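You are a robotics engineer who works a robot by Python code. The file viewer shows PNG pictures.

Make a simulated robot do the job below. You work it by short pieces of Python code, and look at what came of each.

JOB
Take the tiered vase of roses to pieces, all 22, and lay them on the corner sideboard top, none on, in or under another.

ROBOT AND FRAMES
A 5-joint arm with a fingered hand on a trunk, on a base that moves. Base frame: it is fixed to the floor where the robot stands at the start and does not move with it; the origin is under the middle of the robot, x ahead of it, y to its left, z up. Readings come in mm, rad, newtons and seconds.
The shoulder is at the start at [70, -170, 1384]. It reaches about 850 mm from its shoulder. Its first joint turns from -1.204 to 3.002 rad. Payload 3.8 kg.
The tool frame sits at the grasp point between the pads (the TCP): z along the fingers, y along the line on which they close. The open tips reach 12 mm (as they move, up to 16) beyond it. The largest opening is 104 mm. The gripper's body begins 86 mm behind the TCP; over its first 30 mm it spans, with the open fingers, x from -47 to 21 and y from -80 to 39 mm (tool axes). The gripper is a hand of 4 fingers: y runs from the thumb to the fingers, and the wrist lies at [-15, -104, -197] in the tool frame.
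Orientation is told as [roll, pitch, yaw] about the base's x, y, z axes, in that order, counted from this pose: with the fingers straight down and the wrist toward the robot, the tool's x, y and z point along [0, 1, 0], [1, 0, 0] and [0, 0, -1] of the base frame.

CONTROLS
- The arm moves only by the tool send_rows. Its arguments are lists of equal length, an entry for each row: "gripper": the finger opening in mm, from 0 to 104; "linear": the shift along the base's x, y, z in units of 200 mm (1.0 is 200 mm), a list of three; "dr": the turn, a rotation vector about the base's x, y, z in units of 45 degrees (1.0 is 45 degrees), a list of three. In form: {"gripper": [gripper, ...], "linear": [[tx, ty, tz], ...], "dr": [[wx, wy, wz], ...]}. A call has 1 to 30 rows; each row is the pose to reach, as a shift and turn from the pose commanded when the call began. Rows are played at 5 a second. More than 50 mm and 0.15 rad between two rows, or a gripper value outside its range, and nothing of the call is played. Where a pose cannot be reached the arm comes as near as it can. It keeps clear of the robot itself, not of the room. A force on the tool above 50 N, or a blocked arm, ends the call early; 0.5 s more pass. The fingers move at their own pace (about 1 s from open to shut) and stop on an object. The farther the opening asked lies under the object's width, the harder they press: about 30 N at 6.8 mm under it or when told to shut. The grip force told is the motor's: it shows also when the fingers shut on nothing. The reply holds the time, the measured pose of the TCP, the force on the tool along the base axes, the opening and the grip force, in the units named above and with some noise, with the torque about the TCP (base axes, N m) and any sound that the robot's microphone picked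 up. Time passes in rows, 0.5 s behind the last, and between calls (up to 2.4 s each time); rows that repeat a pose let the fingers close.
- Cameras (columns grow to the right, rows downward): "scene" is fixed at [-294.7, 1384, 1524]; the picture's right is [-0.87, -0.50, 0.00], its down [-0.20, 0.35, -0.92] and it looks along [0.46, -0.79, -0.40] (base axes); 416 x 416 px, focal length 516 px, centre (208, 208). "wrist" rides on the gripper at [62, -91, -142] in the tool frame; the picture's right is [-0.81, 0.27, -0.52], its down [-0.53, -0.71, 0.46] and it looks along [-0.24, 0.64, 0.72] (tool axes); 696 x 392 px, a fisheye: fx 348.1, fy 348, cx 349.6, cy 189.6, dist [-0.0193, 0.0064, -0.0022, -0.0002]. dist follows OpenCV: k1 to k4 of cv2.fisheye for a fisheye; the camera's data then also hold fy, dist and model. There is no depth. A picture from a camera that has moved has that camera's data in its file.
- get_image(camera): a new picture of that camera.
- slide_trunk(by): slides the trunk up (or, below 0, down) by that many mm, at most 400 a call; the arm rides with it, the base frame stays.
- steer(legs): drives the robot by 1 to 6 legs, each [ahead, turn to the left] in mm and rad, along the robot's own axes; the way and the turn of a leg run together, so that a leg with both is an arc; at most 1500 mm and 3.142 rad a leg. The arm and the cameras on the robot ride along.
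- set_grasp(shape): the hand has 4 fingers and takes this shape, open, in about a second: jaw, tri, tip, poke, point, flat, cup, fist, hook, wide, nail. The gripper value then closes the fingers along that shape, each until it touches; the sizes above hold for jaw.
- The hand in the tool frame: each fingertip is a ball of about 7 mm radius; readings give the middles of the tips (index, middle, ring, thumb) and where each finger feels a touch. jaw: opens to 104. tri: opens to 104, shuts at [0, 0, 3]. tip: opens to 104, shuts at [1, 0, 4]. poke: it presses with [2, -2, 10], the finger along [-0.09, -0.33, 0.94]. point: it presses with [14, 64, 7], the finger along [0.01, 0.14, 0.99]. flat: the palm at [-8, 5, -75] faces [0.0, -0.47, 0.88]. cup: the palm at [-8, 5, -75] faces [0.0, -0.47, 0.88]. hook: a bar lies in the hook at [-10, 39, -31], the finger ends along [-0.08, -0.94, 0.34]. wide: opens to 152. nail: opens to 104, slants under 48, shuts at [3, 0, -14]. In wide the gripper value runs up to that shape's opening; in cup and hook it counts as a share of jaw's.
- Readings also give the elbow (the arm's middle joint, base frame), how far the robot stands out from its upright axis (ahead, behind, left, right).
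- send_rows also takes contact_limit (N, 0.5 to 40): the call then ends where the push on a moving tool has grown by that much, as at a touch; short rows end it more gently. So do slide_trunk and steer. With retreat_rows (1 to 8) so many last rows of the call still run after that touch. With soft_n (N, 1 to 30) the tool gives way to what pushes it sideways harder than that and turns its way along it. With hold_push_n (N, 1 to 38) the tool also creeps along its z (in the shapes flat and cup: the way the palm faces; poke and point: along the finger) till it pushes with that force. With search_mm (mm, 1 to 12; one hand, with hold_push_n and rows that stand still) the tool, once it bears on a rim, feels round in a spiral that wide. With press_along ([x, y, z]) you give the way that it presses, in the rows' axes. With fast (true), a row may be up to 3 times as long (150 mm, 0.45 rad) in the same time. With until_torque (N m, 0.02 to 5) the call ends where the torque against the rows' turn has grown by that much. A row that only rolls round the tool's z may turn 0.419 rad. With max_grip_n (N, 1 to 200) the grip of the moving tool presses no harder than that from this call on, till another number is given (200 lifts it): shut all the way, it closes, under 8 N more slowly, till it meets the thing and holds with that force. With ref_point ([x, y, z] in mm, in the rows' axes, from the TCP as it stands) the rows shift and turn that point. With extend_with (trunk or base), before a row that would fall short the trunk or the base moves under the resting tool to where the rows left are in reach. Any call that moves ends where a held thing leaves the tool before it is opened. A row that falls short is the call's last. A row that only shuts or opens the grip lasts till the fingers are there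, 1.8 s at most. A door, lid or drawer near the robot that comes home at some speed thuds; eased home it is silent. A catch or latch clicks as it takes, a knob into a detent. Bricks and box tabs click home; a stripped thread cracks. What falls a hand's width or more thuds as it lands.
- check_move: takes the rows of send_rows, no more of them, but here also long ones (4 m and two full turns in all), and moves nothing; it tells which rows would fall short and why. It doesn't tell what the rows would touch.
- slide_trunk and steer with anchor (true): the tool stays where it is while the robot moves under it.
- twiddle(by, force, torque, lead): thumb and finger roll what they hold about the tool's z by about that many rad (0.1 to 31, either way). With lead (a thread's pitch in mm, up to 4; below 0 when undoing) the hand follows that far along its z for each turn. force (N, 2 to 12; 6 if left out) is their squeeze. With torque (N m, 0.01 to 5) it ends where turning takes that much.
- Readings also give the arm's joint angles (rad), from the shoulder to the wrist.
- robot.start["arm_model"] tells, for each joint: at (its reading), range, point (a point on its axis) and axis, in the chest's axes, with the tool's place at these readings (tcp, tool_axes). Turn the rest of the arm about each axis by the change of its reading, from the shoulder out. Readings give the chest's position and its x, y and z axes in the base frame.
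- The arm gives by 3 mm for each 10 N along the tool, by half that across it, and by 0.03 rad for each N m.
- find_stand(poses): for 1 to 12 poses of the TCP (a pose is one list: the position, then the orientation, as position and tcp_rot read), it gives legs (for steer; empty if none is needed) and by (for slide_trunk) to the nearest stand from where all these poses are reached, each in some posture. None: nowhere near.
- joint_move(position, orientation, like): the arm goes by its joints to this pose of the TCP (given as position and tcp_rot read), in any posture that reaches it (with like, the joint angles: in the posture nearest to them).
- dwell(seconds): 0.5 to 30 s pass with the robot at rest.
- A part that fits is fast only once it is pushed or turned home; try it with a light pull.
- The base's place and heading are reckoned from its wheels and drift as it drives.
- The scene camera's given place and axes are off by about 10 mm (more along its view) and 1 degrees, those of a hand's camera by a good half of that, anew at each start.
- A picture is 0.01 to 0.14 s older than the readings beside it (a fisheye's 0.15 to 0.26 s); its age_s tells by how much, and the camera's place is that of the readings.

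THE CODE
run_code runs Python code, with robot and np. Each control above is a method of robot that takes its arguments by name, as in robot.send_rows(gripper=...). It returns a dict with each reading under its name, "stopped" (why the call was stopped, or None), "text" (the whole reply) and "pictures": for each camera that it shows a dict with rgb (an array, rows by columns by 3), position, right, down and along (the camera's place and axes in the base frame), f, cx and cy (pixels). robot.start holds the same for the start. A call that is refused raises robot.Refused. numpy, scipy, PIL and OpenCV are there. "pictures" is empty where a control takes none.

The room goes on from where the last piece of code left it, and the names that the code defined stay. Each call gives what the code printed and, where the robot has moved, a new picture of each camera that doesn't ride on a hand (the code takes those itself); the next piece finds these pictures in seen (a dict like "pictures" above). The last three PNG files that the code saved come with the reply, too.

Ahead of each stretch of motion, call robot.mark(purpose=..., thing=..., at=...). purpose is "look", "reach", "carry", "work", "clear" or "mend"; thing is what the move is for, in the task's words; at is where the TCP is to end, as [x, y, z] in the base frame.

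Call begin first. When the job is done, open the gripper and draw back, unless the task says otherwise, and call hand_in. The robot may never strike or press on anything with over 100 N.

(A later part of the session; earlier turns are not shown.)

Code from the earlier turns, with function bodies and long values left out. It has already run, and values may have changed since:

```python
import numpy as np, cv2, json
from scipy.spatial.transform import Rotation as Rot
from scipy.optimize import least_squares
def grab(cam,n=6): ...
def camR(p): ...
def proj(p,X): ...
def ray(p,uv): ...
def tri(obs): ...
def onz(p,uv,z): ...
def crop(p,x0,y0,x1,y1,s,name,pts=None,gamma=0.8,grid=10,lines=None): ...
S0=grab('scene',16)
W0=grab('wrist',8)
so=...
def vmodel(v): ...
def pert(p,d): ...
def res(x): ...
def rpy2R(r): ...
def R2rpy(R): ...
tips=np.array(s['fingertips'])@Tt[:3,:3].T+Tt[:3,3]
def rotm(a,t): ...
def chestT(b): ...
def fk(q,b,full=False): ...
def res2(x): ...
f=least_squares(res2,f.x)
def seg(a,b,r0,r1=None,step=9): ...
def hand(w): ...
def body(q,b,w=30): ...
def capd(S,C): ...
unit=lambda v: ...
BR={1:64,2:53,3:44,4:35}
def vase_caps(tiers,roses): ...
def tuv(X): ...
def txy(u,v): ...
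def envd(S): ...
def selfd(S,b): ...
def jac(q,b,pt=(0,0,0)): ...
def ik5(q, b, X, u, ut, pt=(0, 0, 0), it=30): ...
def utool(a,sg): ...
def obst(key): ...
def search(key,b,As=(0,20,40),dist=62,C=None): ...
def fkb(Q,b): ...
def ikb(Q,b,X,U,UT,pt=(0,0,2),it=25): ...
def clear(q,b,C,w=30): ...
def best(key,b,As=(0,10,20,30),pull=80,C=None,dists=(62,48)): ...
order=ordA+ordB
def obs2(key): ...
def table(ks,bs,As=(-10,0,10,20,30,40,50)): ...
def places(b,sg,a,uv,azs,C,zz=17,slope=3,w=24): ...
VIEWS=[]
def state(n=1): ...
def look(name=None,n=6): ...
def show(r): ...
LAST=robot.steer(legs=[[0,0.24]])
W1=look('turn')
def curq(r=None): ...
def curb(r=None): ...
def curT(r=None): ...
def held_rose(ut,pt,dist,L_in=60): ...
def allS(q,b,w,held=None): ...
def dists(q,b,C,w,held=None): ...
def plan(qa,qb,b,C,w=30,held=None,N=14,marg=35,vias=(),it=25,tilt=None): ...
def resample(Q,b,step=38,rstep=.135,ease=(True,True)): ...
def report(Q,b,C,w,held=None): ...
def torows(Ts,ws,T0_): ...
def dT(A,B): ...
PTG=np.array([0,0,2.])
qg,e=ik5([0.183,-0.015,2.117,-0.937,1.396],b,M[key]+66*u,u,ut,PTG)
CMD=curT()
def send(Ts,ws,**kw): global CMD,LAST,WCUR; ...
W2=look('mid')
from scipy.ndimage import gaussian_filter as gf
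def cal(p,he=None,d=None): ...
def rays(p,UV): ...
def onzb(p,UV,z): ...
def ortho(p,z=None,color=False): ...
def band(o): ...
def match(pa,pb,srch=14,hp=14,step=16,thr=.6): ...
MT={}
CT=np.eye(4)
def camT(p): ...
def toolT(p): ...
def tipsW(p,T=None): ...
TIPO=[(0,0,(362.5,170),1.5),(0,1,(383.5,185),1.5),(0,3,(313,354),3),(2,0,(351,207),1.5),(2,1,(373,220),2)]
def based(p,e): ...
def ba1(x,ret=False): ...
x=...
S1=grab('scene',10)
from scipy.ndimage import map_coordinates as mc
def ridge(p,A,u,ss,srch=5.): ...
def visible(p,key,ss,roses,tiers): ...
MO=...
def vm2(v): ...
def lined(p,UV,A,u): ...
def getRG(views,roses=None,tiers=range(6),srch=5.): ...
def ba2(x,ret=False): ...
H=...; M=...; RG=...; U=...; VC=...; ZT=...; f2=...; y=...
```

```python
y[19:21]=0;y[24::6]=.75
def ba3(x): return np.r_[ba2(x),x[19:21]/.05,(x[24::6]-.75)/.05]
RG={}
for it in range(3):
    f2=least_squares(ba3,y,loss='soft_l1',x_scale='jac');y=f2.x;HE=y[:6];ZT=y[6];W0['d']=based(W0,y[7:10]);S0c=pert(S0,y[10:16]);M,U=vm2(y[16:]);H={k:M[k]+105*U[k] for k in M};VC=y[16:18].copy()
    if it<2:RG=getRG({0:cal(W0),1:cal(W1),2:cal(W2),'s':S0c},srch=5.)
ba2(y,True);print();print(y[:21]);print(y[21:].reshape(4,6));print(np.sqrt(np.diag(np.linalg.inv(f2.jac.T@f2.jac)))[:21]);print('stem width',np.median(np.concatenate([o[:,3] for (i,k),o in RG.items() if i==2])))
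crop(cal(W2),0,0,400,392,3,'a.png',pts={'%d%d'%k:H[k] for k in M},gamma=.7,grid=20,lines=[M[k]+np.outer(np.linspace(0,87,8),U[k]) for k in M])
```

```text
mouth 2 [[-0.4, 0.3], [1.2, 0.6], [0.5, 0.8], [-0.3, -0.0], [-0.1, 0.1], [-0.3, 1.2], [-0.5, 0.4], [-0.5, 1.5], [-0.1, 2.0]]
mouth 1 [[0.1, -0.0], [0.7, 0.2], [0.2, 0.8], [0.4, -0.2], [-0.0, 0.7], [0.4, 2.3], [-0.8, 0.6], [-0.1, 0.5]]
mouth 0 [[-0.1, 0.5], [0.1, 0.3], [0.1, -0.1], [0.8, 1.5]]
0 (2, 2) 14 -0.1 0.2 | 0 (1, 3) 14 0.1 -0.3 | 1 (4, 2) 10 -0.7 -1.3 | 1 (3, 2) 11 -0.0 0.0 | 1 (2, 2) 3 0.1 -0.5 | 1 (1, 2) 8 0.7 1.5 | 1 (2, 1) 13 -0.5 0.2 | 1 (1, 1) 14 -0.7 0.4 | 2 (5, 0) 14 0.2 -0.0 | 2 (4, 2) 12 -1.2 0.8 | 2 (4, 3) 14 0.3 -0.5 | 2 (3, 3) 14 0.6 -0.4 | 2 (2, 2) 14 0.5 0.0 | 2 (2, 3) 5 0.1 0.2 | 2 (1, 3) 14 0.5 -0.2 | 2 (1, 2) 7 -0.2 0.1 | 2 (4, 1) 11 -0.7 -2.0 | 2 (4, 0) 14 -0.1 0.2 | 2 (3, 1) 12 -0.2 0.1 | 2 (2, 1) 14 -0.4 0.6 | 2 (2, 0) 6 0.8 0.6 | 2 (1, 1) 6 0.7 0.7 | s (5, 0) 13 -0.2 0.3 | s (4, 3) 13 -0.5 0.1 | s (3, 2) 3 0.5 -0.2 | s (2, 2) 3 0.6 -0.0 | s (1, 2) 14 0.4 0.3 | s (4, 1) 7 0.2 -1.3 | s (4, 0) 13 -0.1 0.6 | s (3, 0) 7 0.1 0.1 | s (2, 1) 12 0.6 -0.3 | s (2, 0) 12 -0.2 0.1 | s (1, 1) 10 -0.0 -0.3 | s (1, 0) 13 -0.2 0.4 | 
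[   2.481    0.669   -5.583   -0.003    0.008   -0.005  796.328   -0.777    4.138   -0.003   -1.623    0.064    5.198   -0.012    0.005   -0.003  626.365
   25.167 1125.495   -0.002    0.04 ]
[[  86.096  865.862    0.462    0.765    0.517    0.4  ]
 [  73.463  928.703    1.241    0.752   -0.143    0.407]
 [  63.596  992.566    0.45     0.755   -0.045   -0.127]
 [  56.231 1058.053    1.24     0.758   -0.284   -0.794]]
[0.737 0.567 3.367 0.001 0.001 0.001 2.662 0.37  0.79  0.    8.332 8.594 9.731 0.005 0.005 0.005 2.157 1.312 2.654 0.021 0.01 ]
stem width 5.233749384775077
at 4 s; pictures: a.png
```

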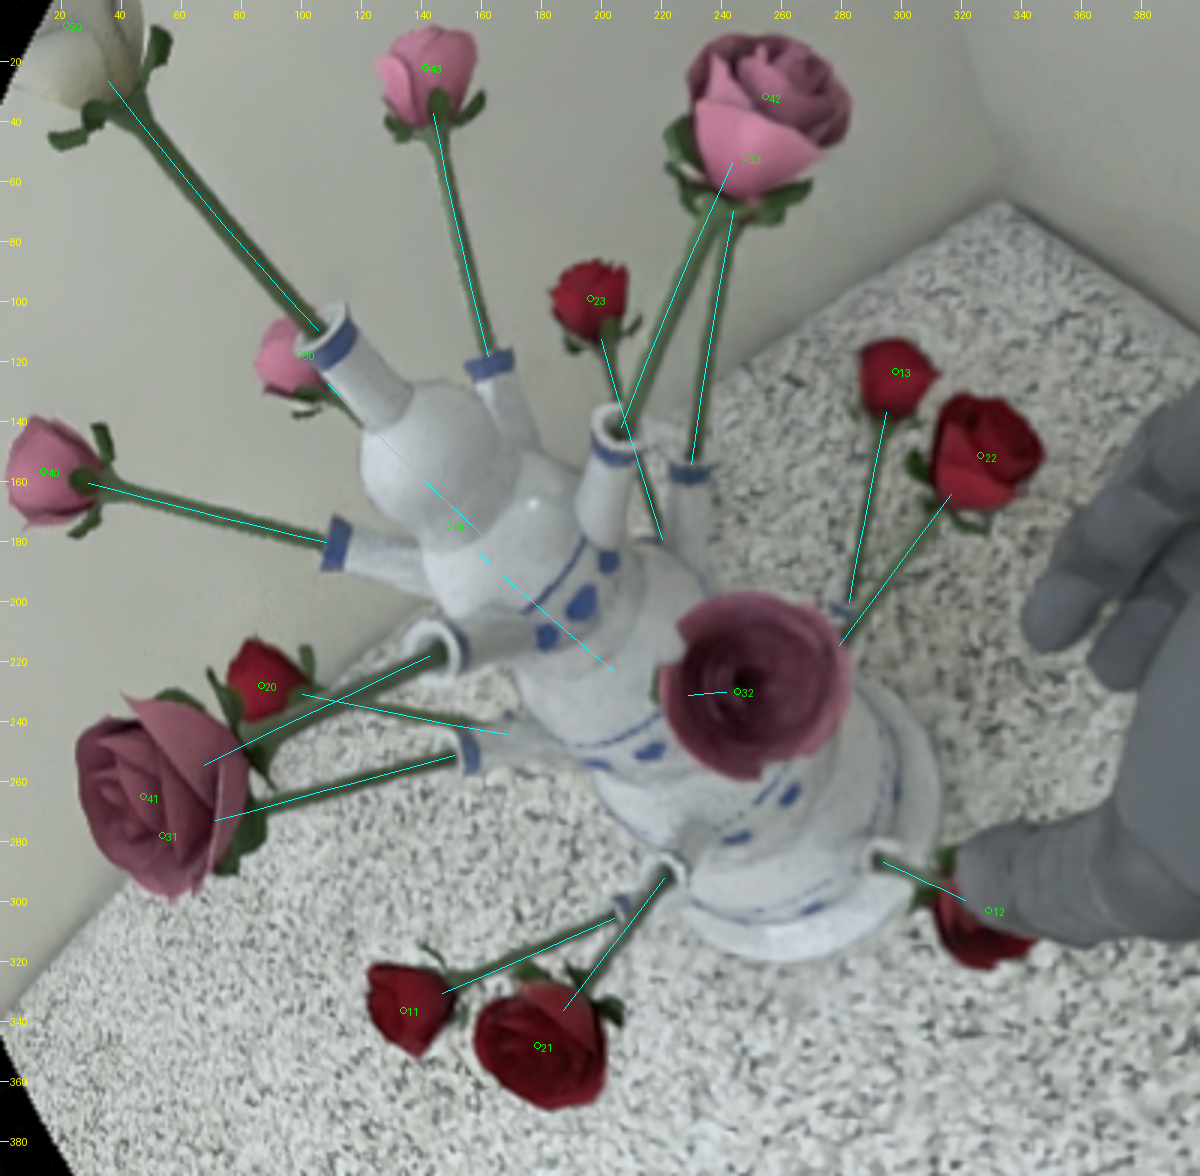

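```python
H={k:M[k]+100*U[k] for k in M}
def vase_caps(tiers,roses):
    C=[]
    for t in tiers:
        if t==0:
            for a in np.arange(0,6.28,.3):C.append([*VC,ZT+5,VC[0]+74*np.cos(a),VC[1]+74*np.sin(a),ZT+5,8])
        elif t==5:C+=[[*VC,M[5,0][2]-7,*VC,M[5,0][2]-40,9],[*VC,M[5,0][2]-45,*VC,M[5,0][2]-70,22]]
        else:
            z=M[t,0][2]
            for a in np.arange(0,6.28,.6):C.append([*VC,z-35,VC[0]+(BR[t]-30)*np.cos(a),VC[1]+(BR[t]-30)*np.sin(a),z-35,30])
            C.append([*VC,z-35,*VC,z-25,BR[t]*.7])
            for k in range(4):C.append([*(M[t,k]-5*U[t,k]),*(M[t,k]-45*U[t,k]),8.5])
    for k in roses:
        C+=[[*M[k],*H[k],3],[*H[k],*(H[k]-4*U[k]),21]]
    return np.array(C,float)
key=(5,0);u=U[key];ut=utool(np.radians(20),1);C=vase_caps(range(6),order);b=curb()
qg,e=ik5(qg,b,M[key]+59*u,u,ut,PTG);Tg=fk(qg,b);print(qg,e,clear(qg,b,obs2(key),30))
qp,e=ik5(qg,b,M[key]+59*u-42*Tg[:3,2],u,ut,PTG);print(qp,e)
Q=plan(curq(),qp,b,C,w=40,marg=40);Qr=resample(Q,b);report(Qr,b,C,40)
d=[dists(q,b,C,40)[1][0] for q in Qr]
if min(d)>15:
    send([fk(q,b) for q in Qr],np.interp(range(len(Qr)),[0,len(Qr)-3],[40,32]))
    W3=look('pre50');crop(cal(W3),0,0,696,392,2,'a.png',pts={'%d%d'%k:H[k] for k in M},gamma=.7,grid=20,lines=[M[k]+np.outer(np.linspace(0,80,8),U[k]) for k in M])
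```

```text
[ 0.242 -0.019  2.119 -1.076  1.295] 0.0025584518970252395 18.96163103959902
[ 0.198  0.064  2.254 -1.167  1.38 ] 2.5760050930430845e-06
n 9 obj [41, 29, 32, 33, 33, 40, 36, 24, 21] min table/wall/self [245.  86.  38.]
pos [600.2, -2.9, 1201.8] err [-1.3  3.   1. ] [-0.001  0.002  0.004] F [-0.3, -0.9, 0.2] w 33.2 0.1 chest 1383.8 t 7.2
["joints allow a turn about the tool's z of: [0.0, 0.0]"]
at 7 s; pictures: scene, a.png
```

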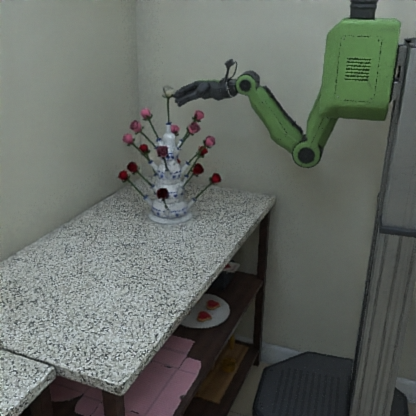

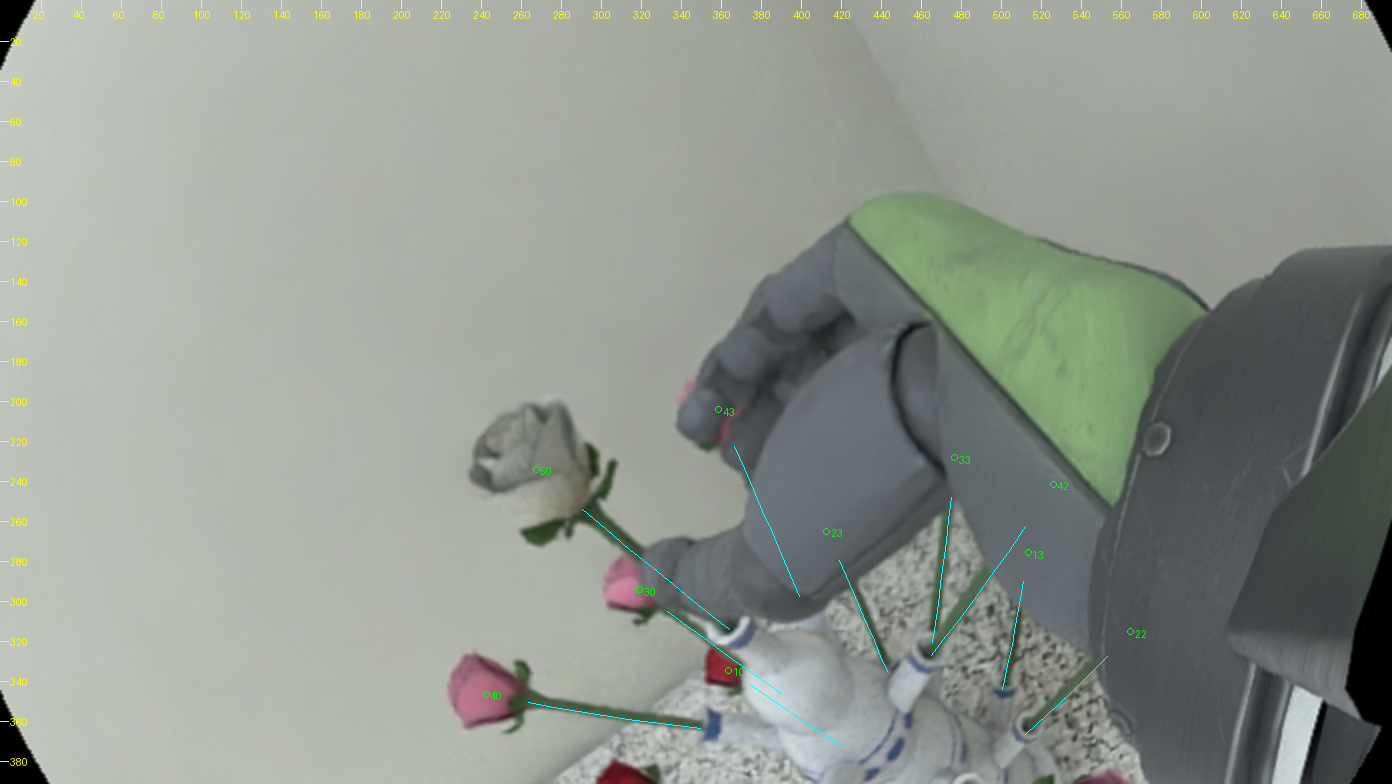

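```python
for v in VIEWS: print(v['name'],dT(toolT(v),fk(curq(v['r']),curb(v['r']))),dT(toolT(v),curT(v['r'])))
print(dT(toolT(W3),CMD),curq()-qp)
crop(cal(W3),280,230,540,392,5,'a.png',pts={'%d%d'%k:M[k] for k in M},gamma=.7)
crop(cal(W3),220,170,420,320,6,'b.png',pts={'t%d'%i:t for i,t in enumerate(tipsW(W3))},gamma=.6,lines=[M[key]+np.outer(np.linspace(0,80,8),U[key])])
S2=grab('scene',10);crop(pert(S2,y[10:16]),150,50,270,140,10,'c.png',pts={i:t for i,t in enumerate(tipsW(W3))},gamma=.6)
```

```text
start (array([ 1. , -0.7, -0.3]), array([-0.001,  0.002,  0.001])) (array([ 1.3, -0.6,  0.3]), array([-0.001,  0.001,  0.002]))
turn (array([-0.5,  0.1, -0.9]), array([ 0.001,  0.003, -0.001])) (array([-1.4,  0.9,  0.1]), array([-0.001, -0.001, -0.003]))
mid (array([ 1.1,  0.6, -1.3]), array([-0.   ,  0.   ,  0.002])) (array([ 1. ,  0.6, -0.6]), array([ 0.001, -0.001, -0.   ]))
pre50 (array([ 0.6, -1.4, -0.1]), array([-0.002,  0.001, -0.001])) (array([ 0.4, -1.7,  0.7]), array([-0.001,  0.001, -0.   ]))
(array([-0.9,  1.4,  1.8]), array([-0.002,  0.003,  0.004])) [ 0.004 -0.01   0.006 -0.011 -0.01 ]
at 7 s; pictures: a.png, b.png, c.png
```

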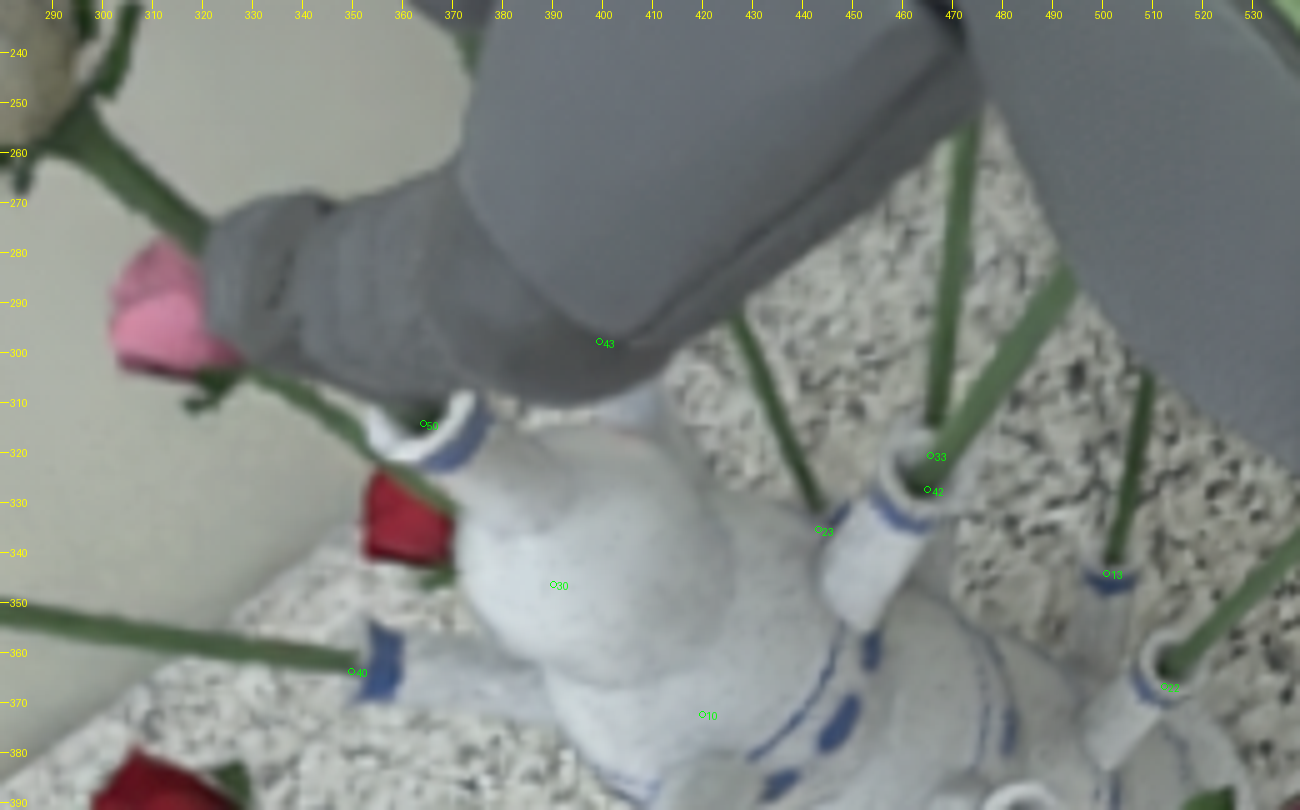

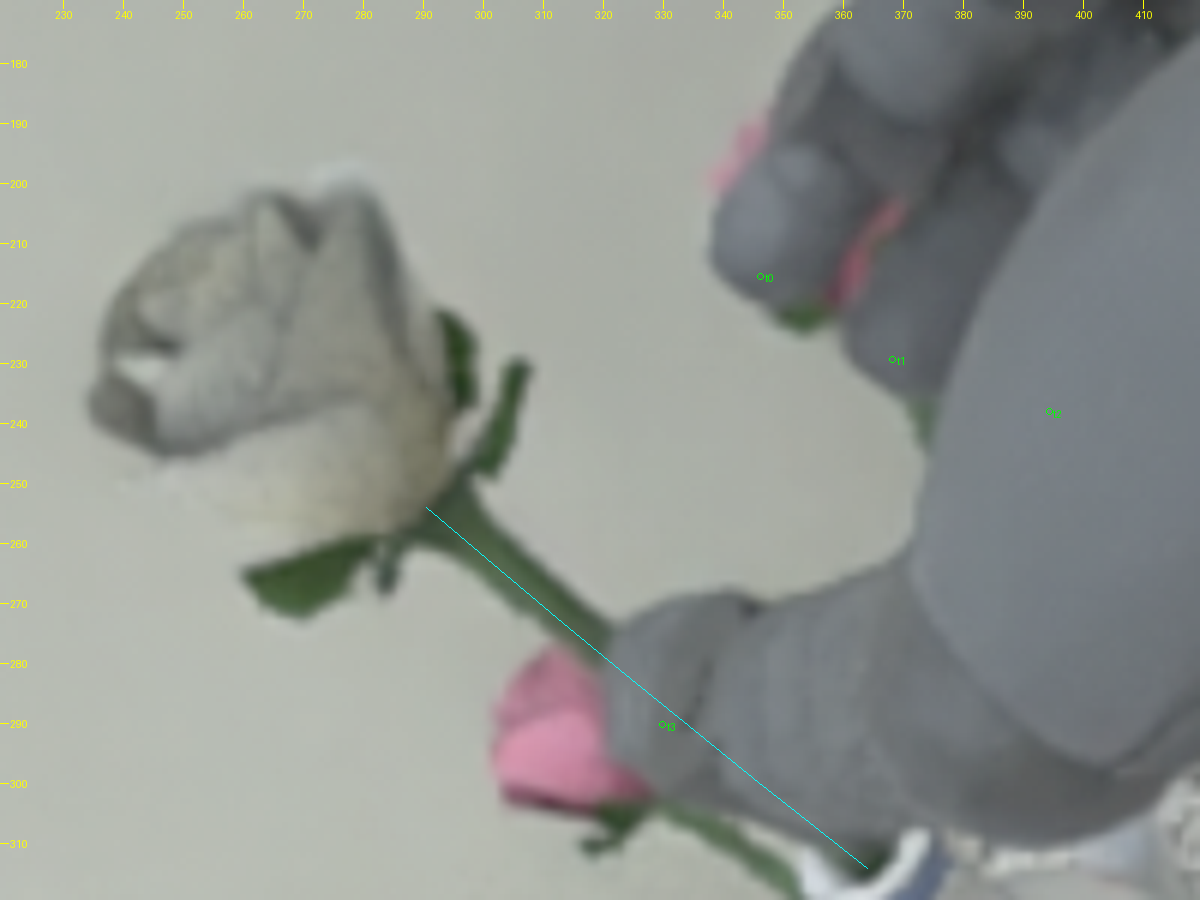

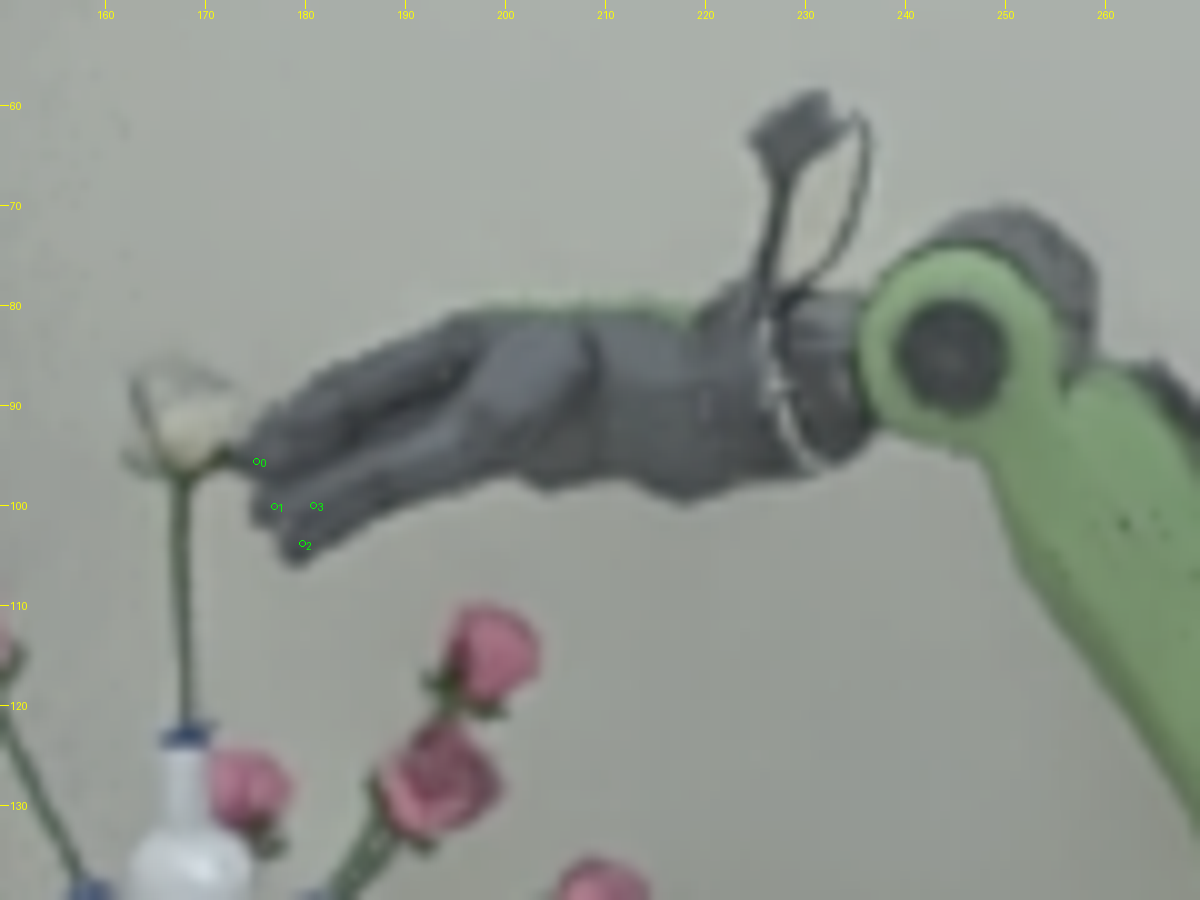

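```python
MO[3]={(5,0):(363,312.5),(4,2):(465,326),(4,0):(351.5,362),(2,2):(513.5,363.5),(1,3):(502,342)}
for i in(0,1,2):
    m=match(cal(VIEWS[i]),cal(W3),srch=5,step=8,hp=12);print(i,len(m[2]))
    if len(m[2])>2:MT[i,3]=m
TIPO=[(0,0,(361,172),2),(0,1,(382,187),2),(0,3,(312,357),2),(2,0,(348.5,210),2),(2,1,(371,223),2),(3,0,(347,213),2),(3,3,(331,287),3)]
def ba2(x,ret=False):
    he=x[:6];z=x[6];P=[cal(v,he,based(v,x[7:10]) if i==0 else None) for i,v in enumerate(VIEWS)];r=[];Sc=pert(S0,x[10:16]);Mm,U=vm2(x[16:])
    for (i,j),(a,c,_) in MT.items():
        e=proj(P[j],onzb(P[i],a,z))-c;r.append(e.ravel()/.6)
        if ret:print(i,j,len(e),np.median(np.abs(e),0),np.median(e,0))
    for i,k,uv,sg in TIPO:
        e=proj(cal(VIEWS[i],he,np.zeros(6)),tipsW(VIEWS[i])[k])[0]-uv;r.append(e/sg/1.5)
        if ret:print(e,end=' ')
    for i,o in MO.items():
        e=proj(P[i],[Mm[k] for k in o])-np.array(list(o.values()));r.append(e.ravel()/.6)
        if ret:print('mouth',i,e.round(1).tolist())
    for (i,k),o in RG.items():
        e=lined(Sc if i=='s' else P[i],o[:,:2],Mm[k],U[k]);r.append(e/1.5)
        if ret and i==3:print(i,k,len(o),'%.1f %.1f'%(e[0],e[-1]),end=' | ')
    o={k:v[0] for k,v in so.items() if v[0]};r.append((proj(Sc,[Mm[k]-2*U[k] for k in o])-np.array(list(o.values()))).ravel()/.7)
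    r.append((proj(Sc,np.vstack([tips[[0,3]],tipsW(W3)[[1,2]]]))-[(253.7,164.5),(287,170),(176.5,100.5),(179.3,104.3)]).ravel()/1.)
    r+=[he[:3]/5,he[3:]/.01,x[7:10]/[2,2,.005],x[10:13]/10,x[13:16]/.02,x[21:].reshape(4,6)[:,4:].ravel()/.7,x[19:21]/.05,(x[24::6]-.75)/.05];return np.concatenate(r)
RG.update(getRG({3:cal(W3)},srch=4.))
f2=least_squares(ba2,y,loss='soft_l1',x_scale='jac');y=f2.x;HE=y[:6];ZT=y[6];W0['d']=based(W0,y[7:10]);S0c=pert(S0,y[10:16]);M,U=vm2(y[16:]);H={k:M[k]+100*U[k] for k in M};VC=y[16:18].copy()
ba2(y,True);print();print(y[:21]);print(y[21:].reshape(4,6));print(np.sqrt(np.diag(np.linalg.inv(f2.jac.T@f2.jac)))[:21])
```

```text
0 21
1 1
2 35
0 1 291 [0.147 0.079] [-0.016 -0.018]
0 2 118 [0.166 0.228] [ 0.096 -0.074]
1 2 73 [0.133 0.227] [0.063 0.184]
0 3 21 [0.369 0.265] [-0.369  0.2  ]
2 3 35 [0.506 0.488] [-0.451  0.371]
[-1.567  0.837] [-1.705 -1.386] [-4.043 -2.112] [-4.056  0.375] [-2.321  2.135] [-2.761  3.822] [-2.544  4.792] mouth 2 [[-1.0, 0.3], [0.3, 0.4], [-0.1, 1.0], [-0.0, -0.0], [-0.9, -0.3], [-0.0, 0.5], [-0.5, 0.2], [-0.5, 0.7], [-0.5, 1.5]]
mouth 1 [[0.2, 0.2], [0.2, 0.4], [0.4, 0.7], [0.3, -0.3], [-0.1, 0.4], [0.1, 2.4], [-1.5, 0.5], [-0.1, 0.5]]
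mouth 0 [[-0.0, 0.8], [0.5, 0.5], [0.1, 0.1], [0.8, 1.6]]
mouth 3 [[1.9, -0.8], [0.3, -1.3], [0.1, -0.6], [-0.2, 0.2], [0.0, -0.2]]
3 (5, 0) 5 -0.8 -1.1 | 3 (4, 2) 9 -0.5 -2.0 | 3 (3, 3) 13 0.1 -0.6 | 3 (2, 2) 13 -0.2 -1.1 | 3 (2, 3) 10 -0.0 -0.3 | 3 (1, 3) 11 0.1 -0.5 | 3 (4, 0) 14 -0.8 -0.4 | 3 (3, 0) 5 -1.7 -1.1 | 
[   3.118   -0.629   -5.791   -0.006    0.011    0.003  801.98    -1.522    5.148   -0.003    5.753   -3.15     2.466   -0.014    0.005   -0.006  626.474
   22.799 1126.316   -0.003    0.039]
[[  85.539  869.062    0.452    0.769   -0.273    0.35 ]
 [  73.17   931.079    1.237    0.758   -0.256    0.246]
 [  63.254  993.796    0.446    0.759    0.187   -0.001]
 [  55.655 1058.645    1.235    0.763    0.351   -0.865]]
[0.5   0.292 0.737 0.001 0.001 0.    1.64  0.15  0.215 0.    9.33  8.014 8.954 0.005 0.005 0.005 1.412 0.671 1.047 0.026 0.012]
at 7 s; pictures: none, as the robot has not moved
```

```python
def ba4(x):
    for i,v in enumerate(VIEWS[:4]):v['d']=x[45+6*i:51+6*i].copy()
    return np.r_[ba2(x[:45]),(x[45:].reshape(-1,6)/[.7,.7,.7,.002,.002,.002]).ravel()]
_based=based
def based(p,e): return _based(p,e)+p.get('d',0)
z_=np.r_[y,np.zeros(24)]
f2=least_squares(ba4,z_,loss='soft_l1',x_scale='jac');z_=f2.x;ba4(z_);y=z_[:45]
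ba2(y,True);print();print(y[:21]);print(y[21:].reshape(4,6));print(np.sqrt(np.diag(np.linalg.inv(f2.jac.T@f2.jac)))[:21]);print(z_[45:].reshape(-1,6))
```

```text
0 1 291 [0.077 0.059] [ 0.007 -0.002]
0 2 118 [0.114 0.112] [ 0.054 -0.006]
1 2 73 [0.097 0.146] [-0.017  0.024]
0 3 21 [0.176 0.207] [0.059 0.001]
2 3 35 [0.253 0.168] [-0.148 -0.011]
[ 1.134 -0.282] [ 0.506 -2.604] [ 0.052 -7.633] [-0.937 -1.694] [ 0.213 -0.059] [0.368 1.607] [1.073 0.708] mouth 2 [[-0.2, 0.1], [0.8, 1.0], [0.2, 1.1], [-0.1, -0.3], [-0.2, -0.3], [0.2, 0.5], [-0.1, 0.2], [-0.1, 0.6], [-0.3, 1.5]]
mouth 1 [[0.0, -0.0], [0.3, 0.2], [0.1, 0.5], [0.2, -0.4], [-0.3, 0.3], [-0.1, 2.1], [-1.7, 0.2], [-0.4, 0.4]]
mouth 0 [[-0.2, 0.5], [0.3, 0.0], [-0.1, -0.3], [0.7, 1.3]]
mouth 3 [[0.8, -0.4], [-0.7, -0.8], [-0.7, 0.0], [-0.1, -0.2], [0.1, -0.3]]
3 (5, 0) 5 0.6 0.5 | 3 (4, 2) 9 0.1 -1.1 | 3 (3, 3) 13 0.4 0.3 | 3 (2, 2) 13 -0.0 -0.6 | 3 (2, 3) 10 0.1 -0.1 | 3 (1, 3) 11 0.0 -0.4 | 3 (4, 0) 14 -0.1 0.2 | 3 (3, 0) 5 -1.0 -0.3 | 
[   1.205    0.709   -9.721   -0.004    0.011   -0.001  800.88    -0.964    1.382   -0.001    0.774   -0.446    5.889   -0.014    0.007   -0.004  624.674
   24.785 1127.961   -0.01     0.041]
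[[  86.057  868.604    0.457    0.77    -0.092   -0.081]
 [  73.731  931.025    1.242    0.755    0.076    0.08 ]
 [  63.75   994.644    0.454    0.752    0.009   -0.02 ]
 [  55.79  1060.055    1.238    0.761    0.007    0.021]]
[ 0.632  0.725  1.783  0.002  0.002  0.003  1.979  0.94   1.199  0.002  8.298  7.694 10.145  0.006  0.005  0.005  1.768  1.114  1.446  0.027  0.012]
[[-0.108  0.142 -0.365  0.002  0.001 -0.   ]
 [-0.    -0.53   0.06  -0.001  0.     0.   ]
 [-0.047  0.566  0.676 -0.006  0.003  0.001]
 [ 0.046 -0.205 -0.29   0.003 -0.001 -0.001]]
at 7 s; pictures: none, as the robot has not moved
```

```python
based=_based
W0['d']=W0['d']+based(W0,y[7:10])
HE=y[:6].copy();ZT=y[6];S0c=pert(S0,y[10:16]);M,U=vm2(y[16:]);H={k:M[k]+100*U[k] for k in M};VC=y[16:18].copy();SE=y[10:16].copy()
def toolTrue(p): return camT(cal(p,np.zeros(6)))@np.linalg.inv(CT)
def intool(T,X): return (np.atleast_2d(X)-T[:3,3])@T[:3,:3]
E=np.linalg.inv(CMD)@toolTrue(W3);print(E[:3,3],Rot.from_matrix(E[:3,:3]).as_rotvec())
PTG=np.array([-2,0,.5]);u=U[key]
def line_q(q,b,X0,X1,u,ut,pt,fr):
    out=[]
    for t in fr:
        q,e=ik5(q,b,X0+(X1-X0)*t,u,ut,pt);out.append(q)
        if e>.3:print('ik miss',t,e)
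    return np.array(out)
ptE=E[:3,:3]@PTG+E[:3,3];utE=E[:3,:3]@ut
X0=CMD[:3,:3]@ptE+CMD[:3,3];Xg=M[key]+57*u
Qa=line_q(qp,b,X0,Xg,u,utE,ptE,[.2,.5,.78,.94,1]);report(Qa,b,obs2(key),30)
print([intool(fk(q,b)@E,Xg)[0].round(1) for q in Qa])
send([fk(q,b) for q in Qa],[32,30,28,26,24])
W4=look('at50');print(intool(toolT(W4)@np.linalg.inv(toolT(W3))@toolTrue(W3),Xg),LAST['fingertips'])
crop(cal(W4),260,150,460,330,6,'b.png',pts={'t%d'%i:t for i,t in enumerate(tipsW(W4))},gamma=.6,lines=[M[key]+np.outer(np.linspace(0,80,8),U[key])])
S2=grab('scene',10);crop(pert(S2,SE),140,70,220,140,14,'c.png',pts={i:t for i,t in enumerate(tipsW(W4))},gamma=.6)
```

```text
[ 1.874 -1.359 -0.018] [ 0.004 -0.     0.001]
n 5 obj [27, 26, 25, 26, 27] min table/wall/self [241. 171.  19.]
[array([-1.9, -1.2, 34.5]), array([-1.9, -0.5, 21.8]), array([-2. , -0.1,  9.9]), array([-2. , -0. ,  3.1]), array([-2. ,  0. ,  0.5])]
pos [624.7, 25.8, 1185.4] err [-0.3 -0.3  0.1] [0.001 0.002 0.002] F [0.6, 0.9, 0.0] w 23.7 0.0 chest 1383.8 t 8.7
["joints allow a turn about the tool's z of: [0.0, 0.0]"]
[[-0.717 -0.208 -0.325]] [[5.7, 18.7, 3.5], [-10.8, 18.3, 4.1], [-27.2, 20.0, -0.5], [-0.4, -20.3, 2.8]]
at 9 s; pictures: scene, b.png, c.png
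```

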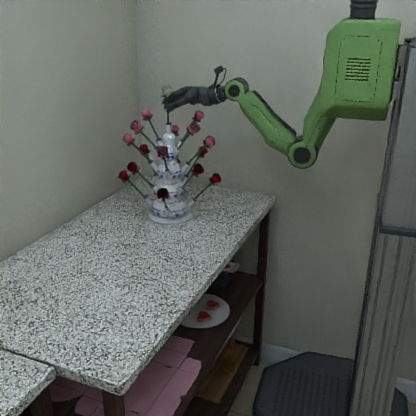

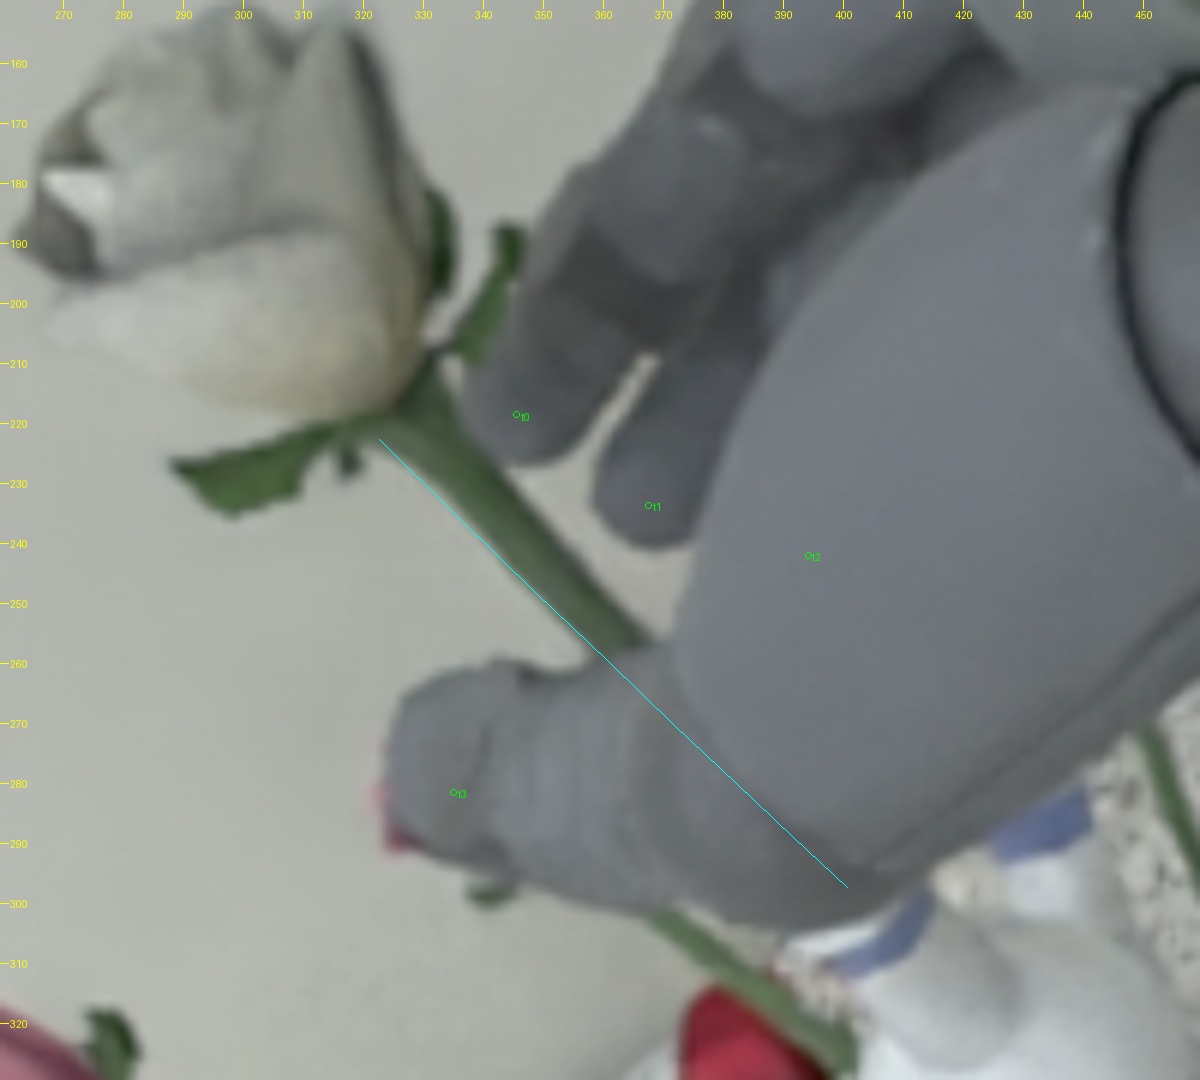

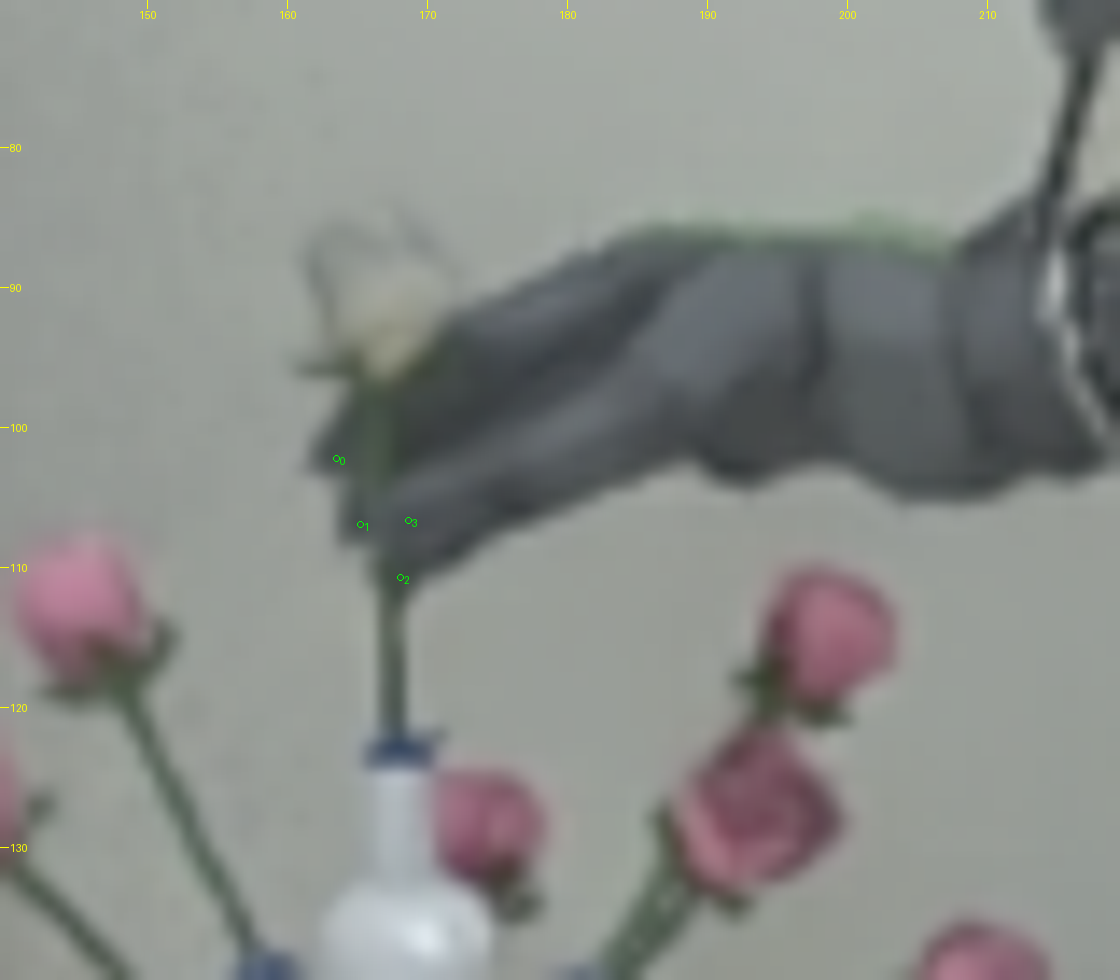

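```python
print(np.abs(S2['rgb'][125:225,110:225].astype(int)-S1['rgb'][125:225,110:225]).mean(2)[:,:90].max())
u=np.array([0.01,0.005,1.]);u=unit(u);Xg=M[key]+57*u
qg,e=ik5(Qa[-1],b,Xg,u,utE,ptE);Tg=fk(qg,b)
send([Tg]*3,[0,0,0],max_grip_n=8);print(LAST['text'])
W5=look('held50')
crop(cal(W5),260,150,460,330,6,'b.png',pts={'t%d'%i:t for i,t in enumerate(tipsW(W5))},gamma=.6,lines=[M[key]+np.outer(np.linspace(0,80,8),u)])
S3=grab('scene',10);crop(pert(S3,SE),140,70,220,140,14,'c.png',pts={i:t for i,t in enumerate(tipsW(W5))},gamma=.6)
```

```text
24.666666666666668
pos [625.3, 25.4, 1186.1] err [-0.8  1.5  0.9] [0.003 0.003 0.003] F [0.7, 0.1, 0.3] w 0.0 4.5 chest 1383.8 t 9.8
['mean force: [0.07, 0.2, 0.13]', 'touch: [[5.2, 1.2, 2.5], [-10.2, 0.9, 5.9], -, [-0.2, -4.9, 3.0]]', "joints allow a turn about the tool's z of: [0.0, 0.0]"]
time: 9.8
position: [625.3, 25.4, 1186.1]
tcp_rot: [1.213, 0.007, -0.641]
force: [0.7, 0.1, 0.3]
mean force: [0.07, 0.2, 0.13]
torque: [-0.02, 0.0, 0.02]
gripper_width: 0.0
gripper_force: 4.5
shape: jaw
fingertips: [[6.7, 6.8, 5.3], [-10.8, 7.2, 4.2], [-27.9, 6.7, -0.2], [0.1, -11.0, 4.1]]
touch: [[5.2, 1.2, 2.5], [-10.2, 0.9, 5.9], -, [-0.2, -4.9, 3.0]]
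joint angles: [0.243, -0.019, 0.0, 2.121, 0.0, -1.079, 1.333]
elbow: [214.6, -116.2, 1062.6]
joints allow a turn about the tool's z of: [0.0, 0.0]
trunk travel left (down, up): [-836.0, 104.0]
robot x, y, heading: [4.7, 1.9, 0.243]
stands out: [633.0, 272.0, 309.0, 309.0]
chest position: [-0.5, -0.1, 1383.8]
chest axes: [[0.9708, 0.2398, 0.0], [-0.2398, 0.9708, 0.0002], [0.0, -0.0002, 1.0]]
at 10 s; pictures: scene, b.png, c.png
```

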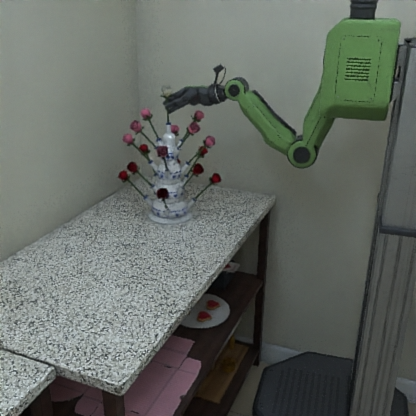

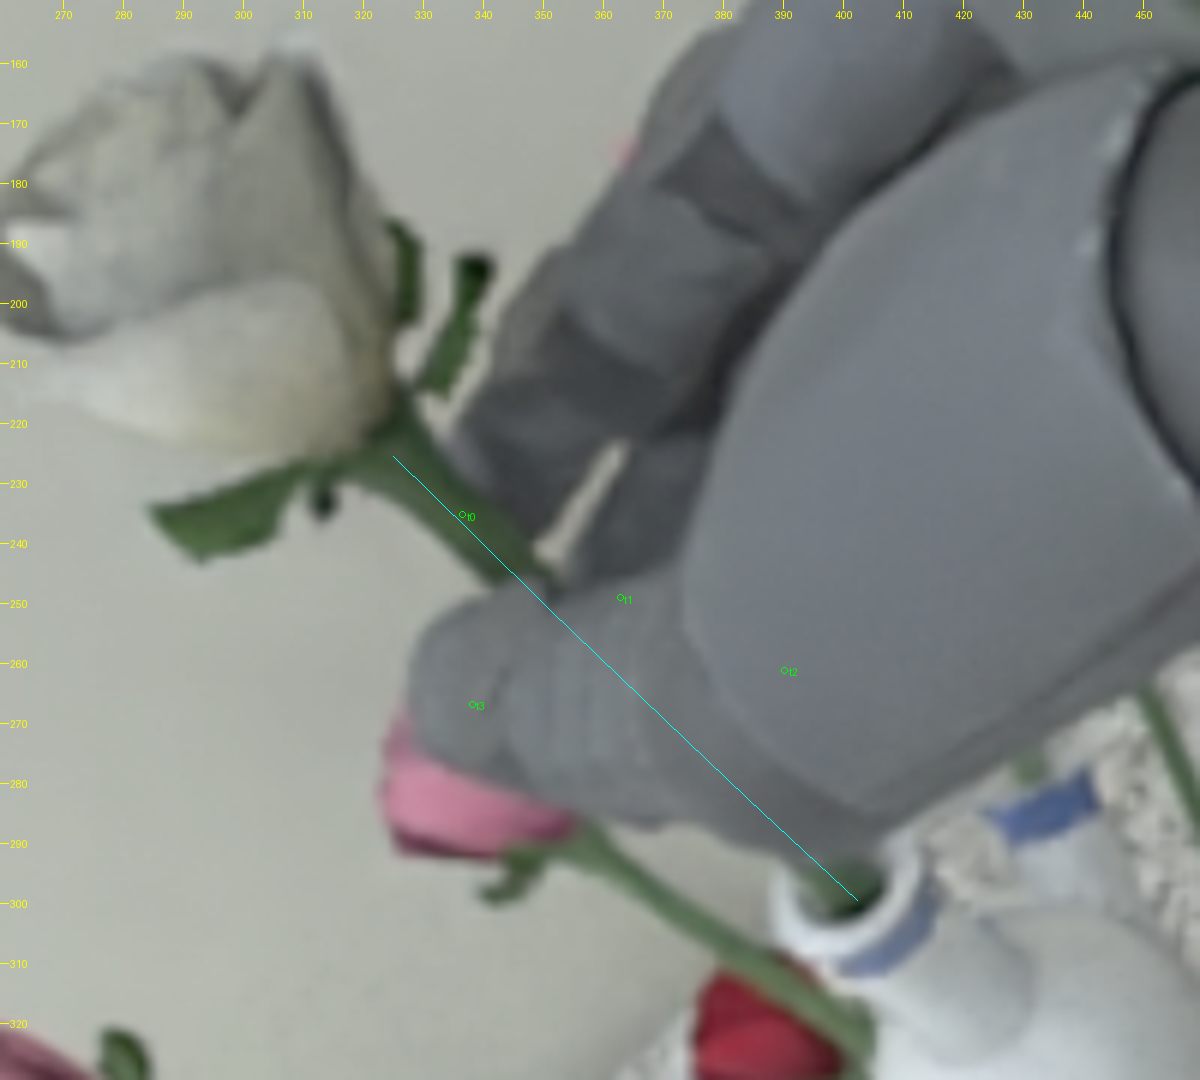

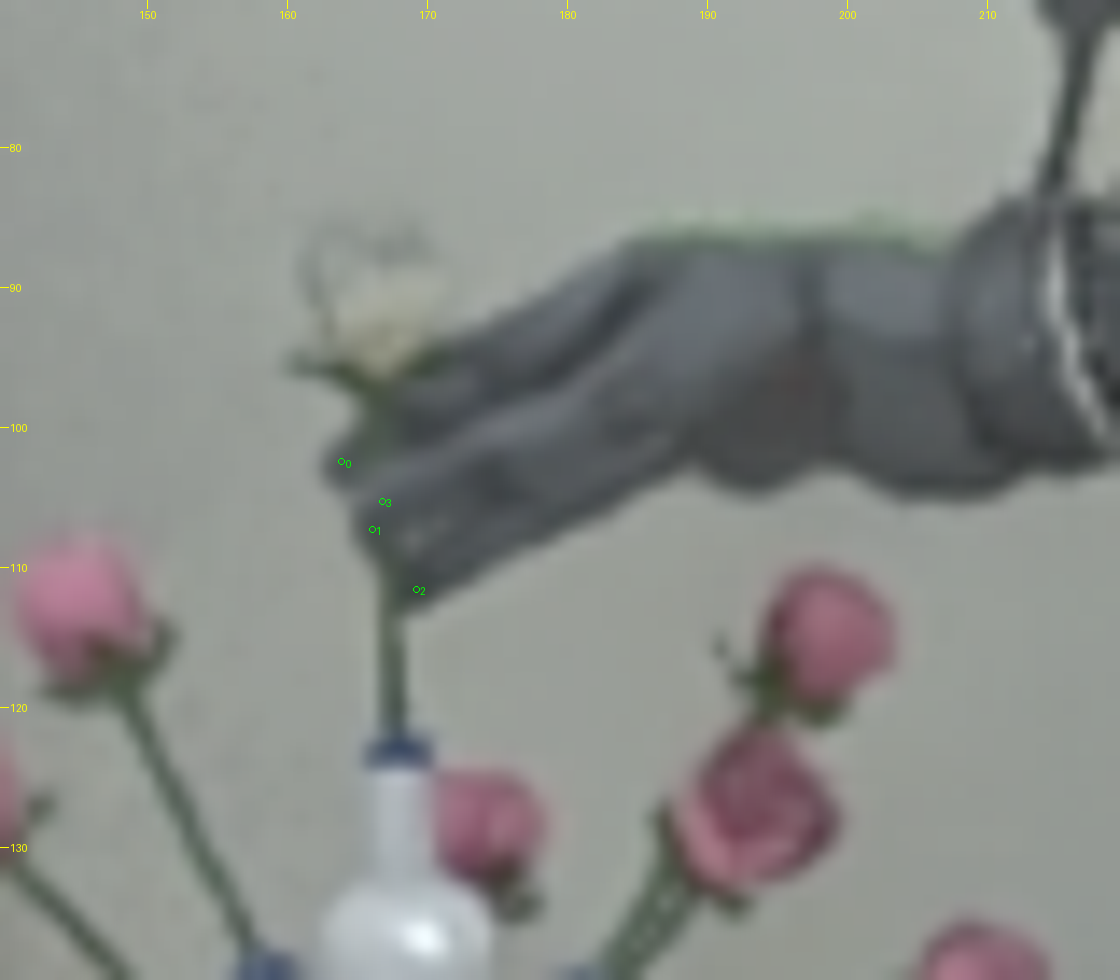

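```python
robot.mark(purpose='carry',thing='white top rose',at=[650,-200,820])
Qp=line_q(qg,b,Xg,Xg+[0,0,75],u,utE,ptE,np.linspace(0,1,9)[1:])
send([fk(q,b) for q in Qp],0,contact_limit=3)
W6=look('out50')
crop(cal(W6),0,0,696,392,2,'a.png',gamma=.6,grid=20)
S3=grab('scene',10);crop(pert(S3,SE),130,50,220,170,9,'c.png',pts={i:t for i,t in enumerate(tipsW(W6))},gamma=.6)
```

```text
pos [623.5, 23.0, 1259.5] err [-2.6 -0.9 -0.7] [0.003 0.003 0.003] F [0.1, -0.4, -0.1] w 3.7 8.0 chest 1383.8 t 13.1
['touch: [[6.5, 1.5, 0.8], [-10.7, 2.2, 3.9], -, [-0.1, -3.2, 1.2]]', "joints allow a turn about the tool's z of: [0.0, 0.0]"]
at 13 s; pictures: scene, a.png, c.png
```

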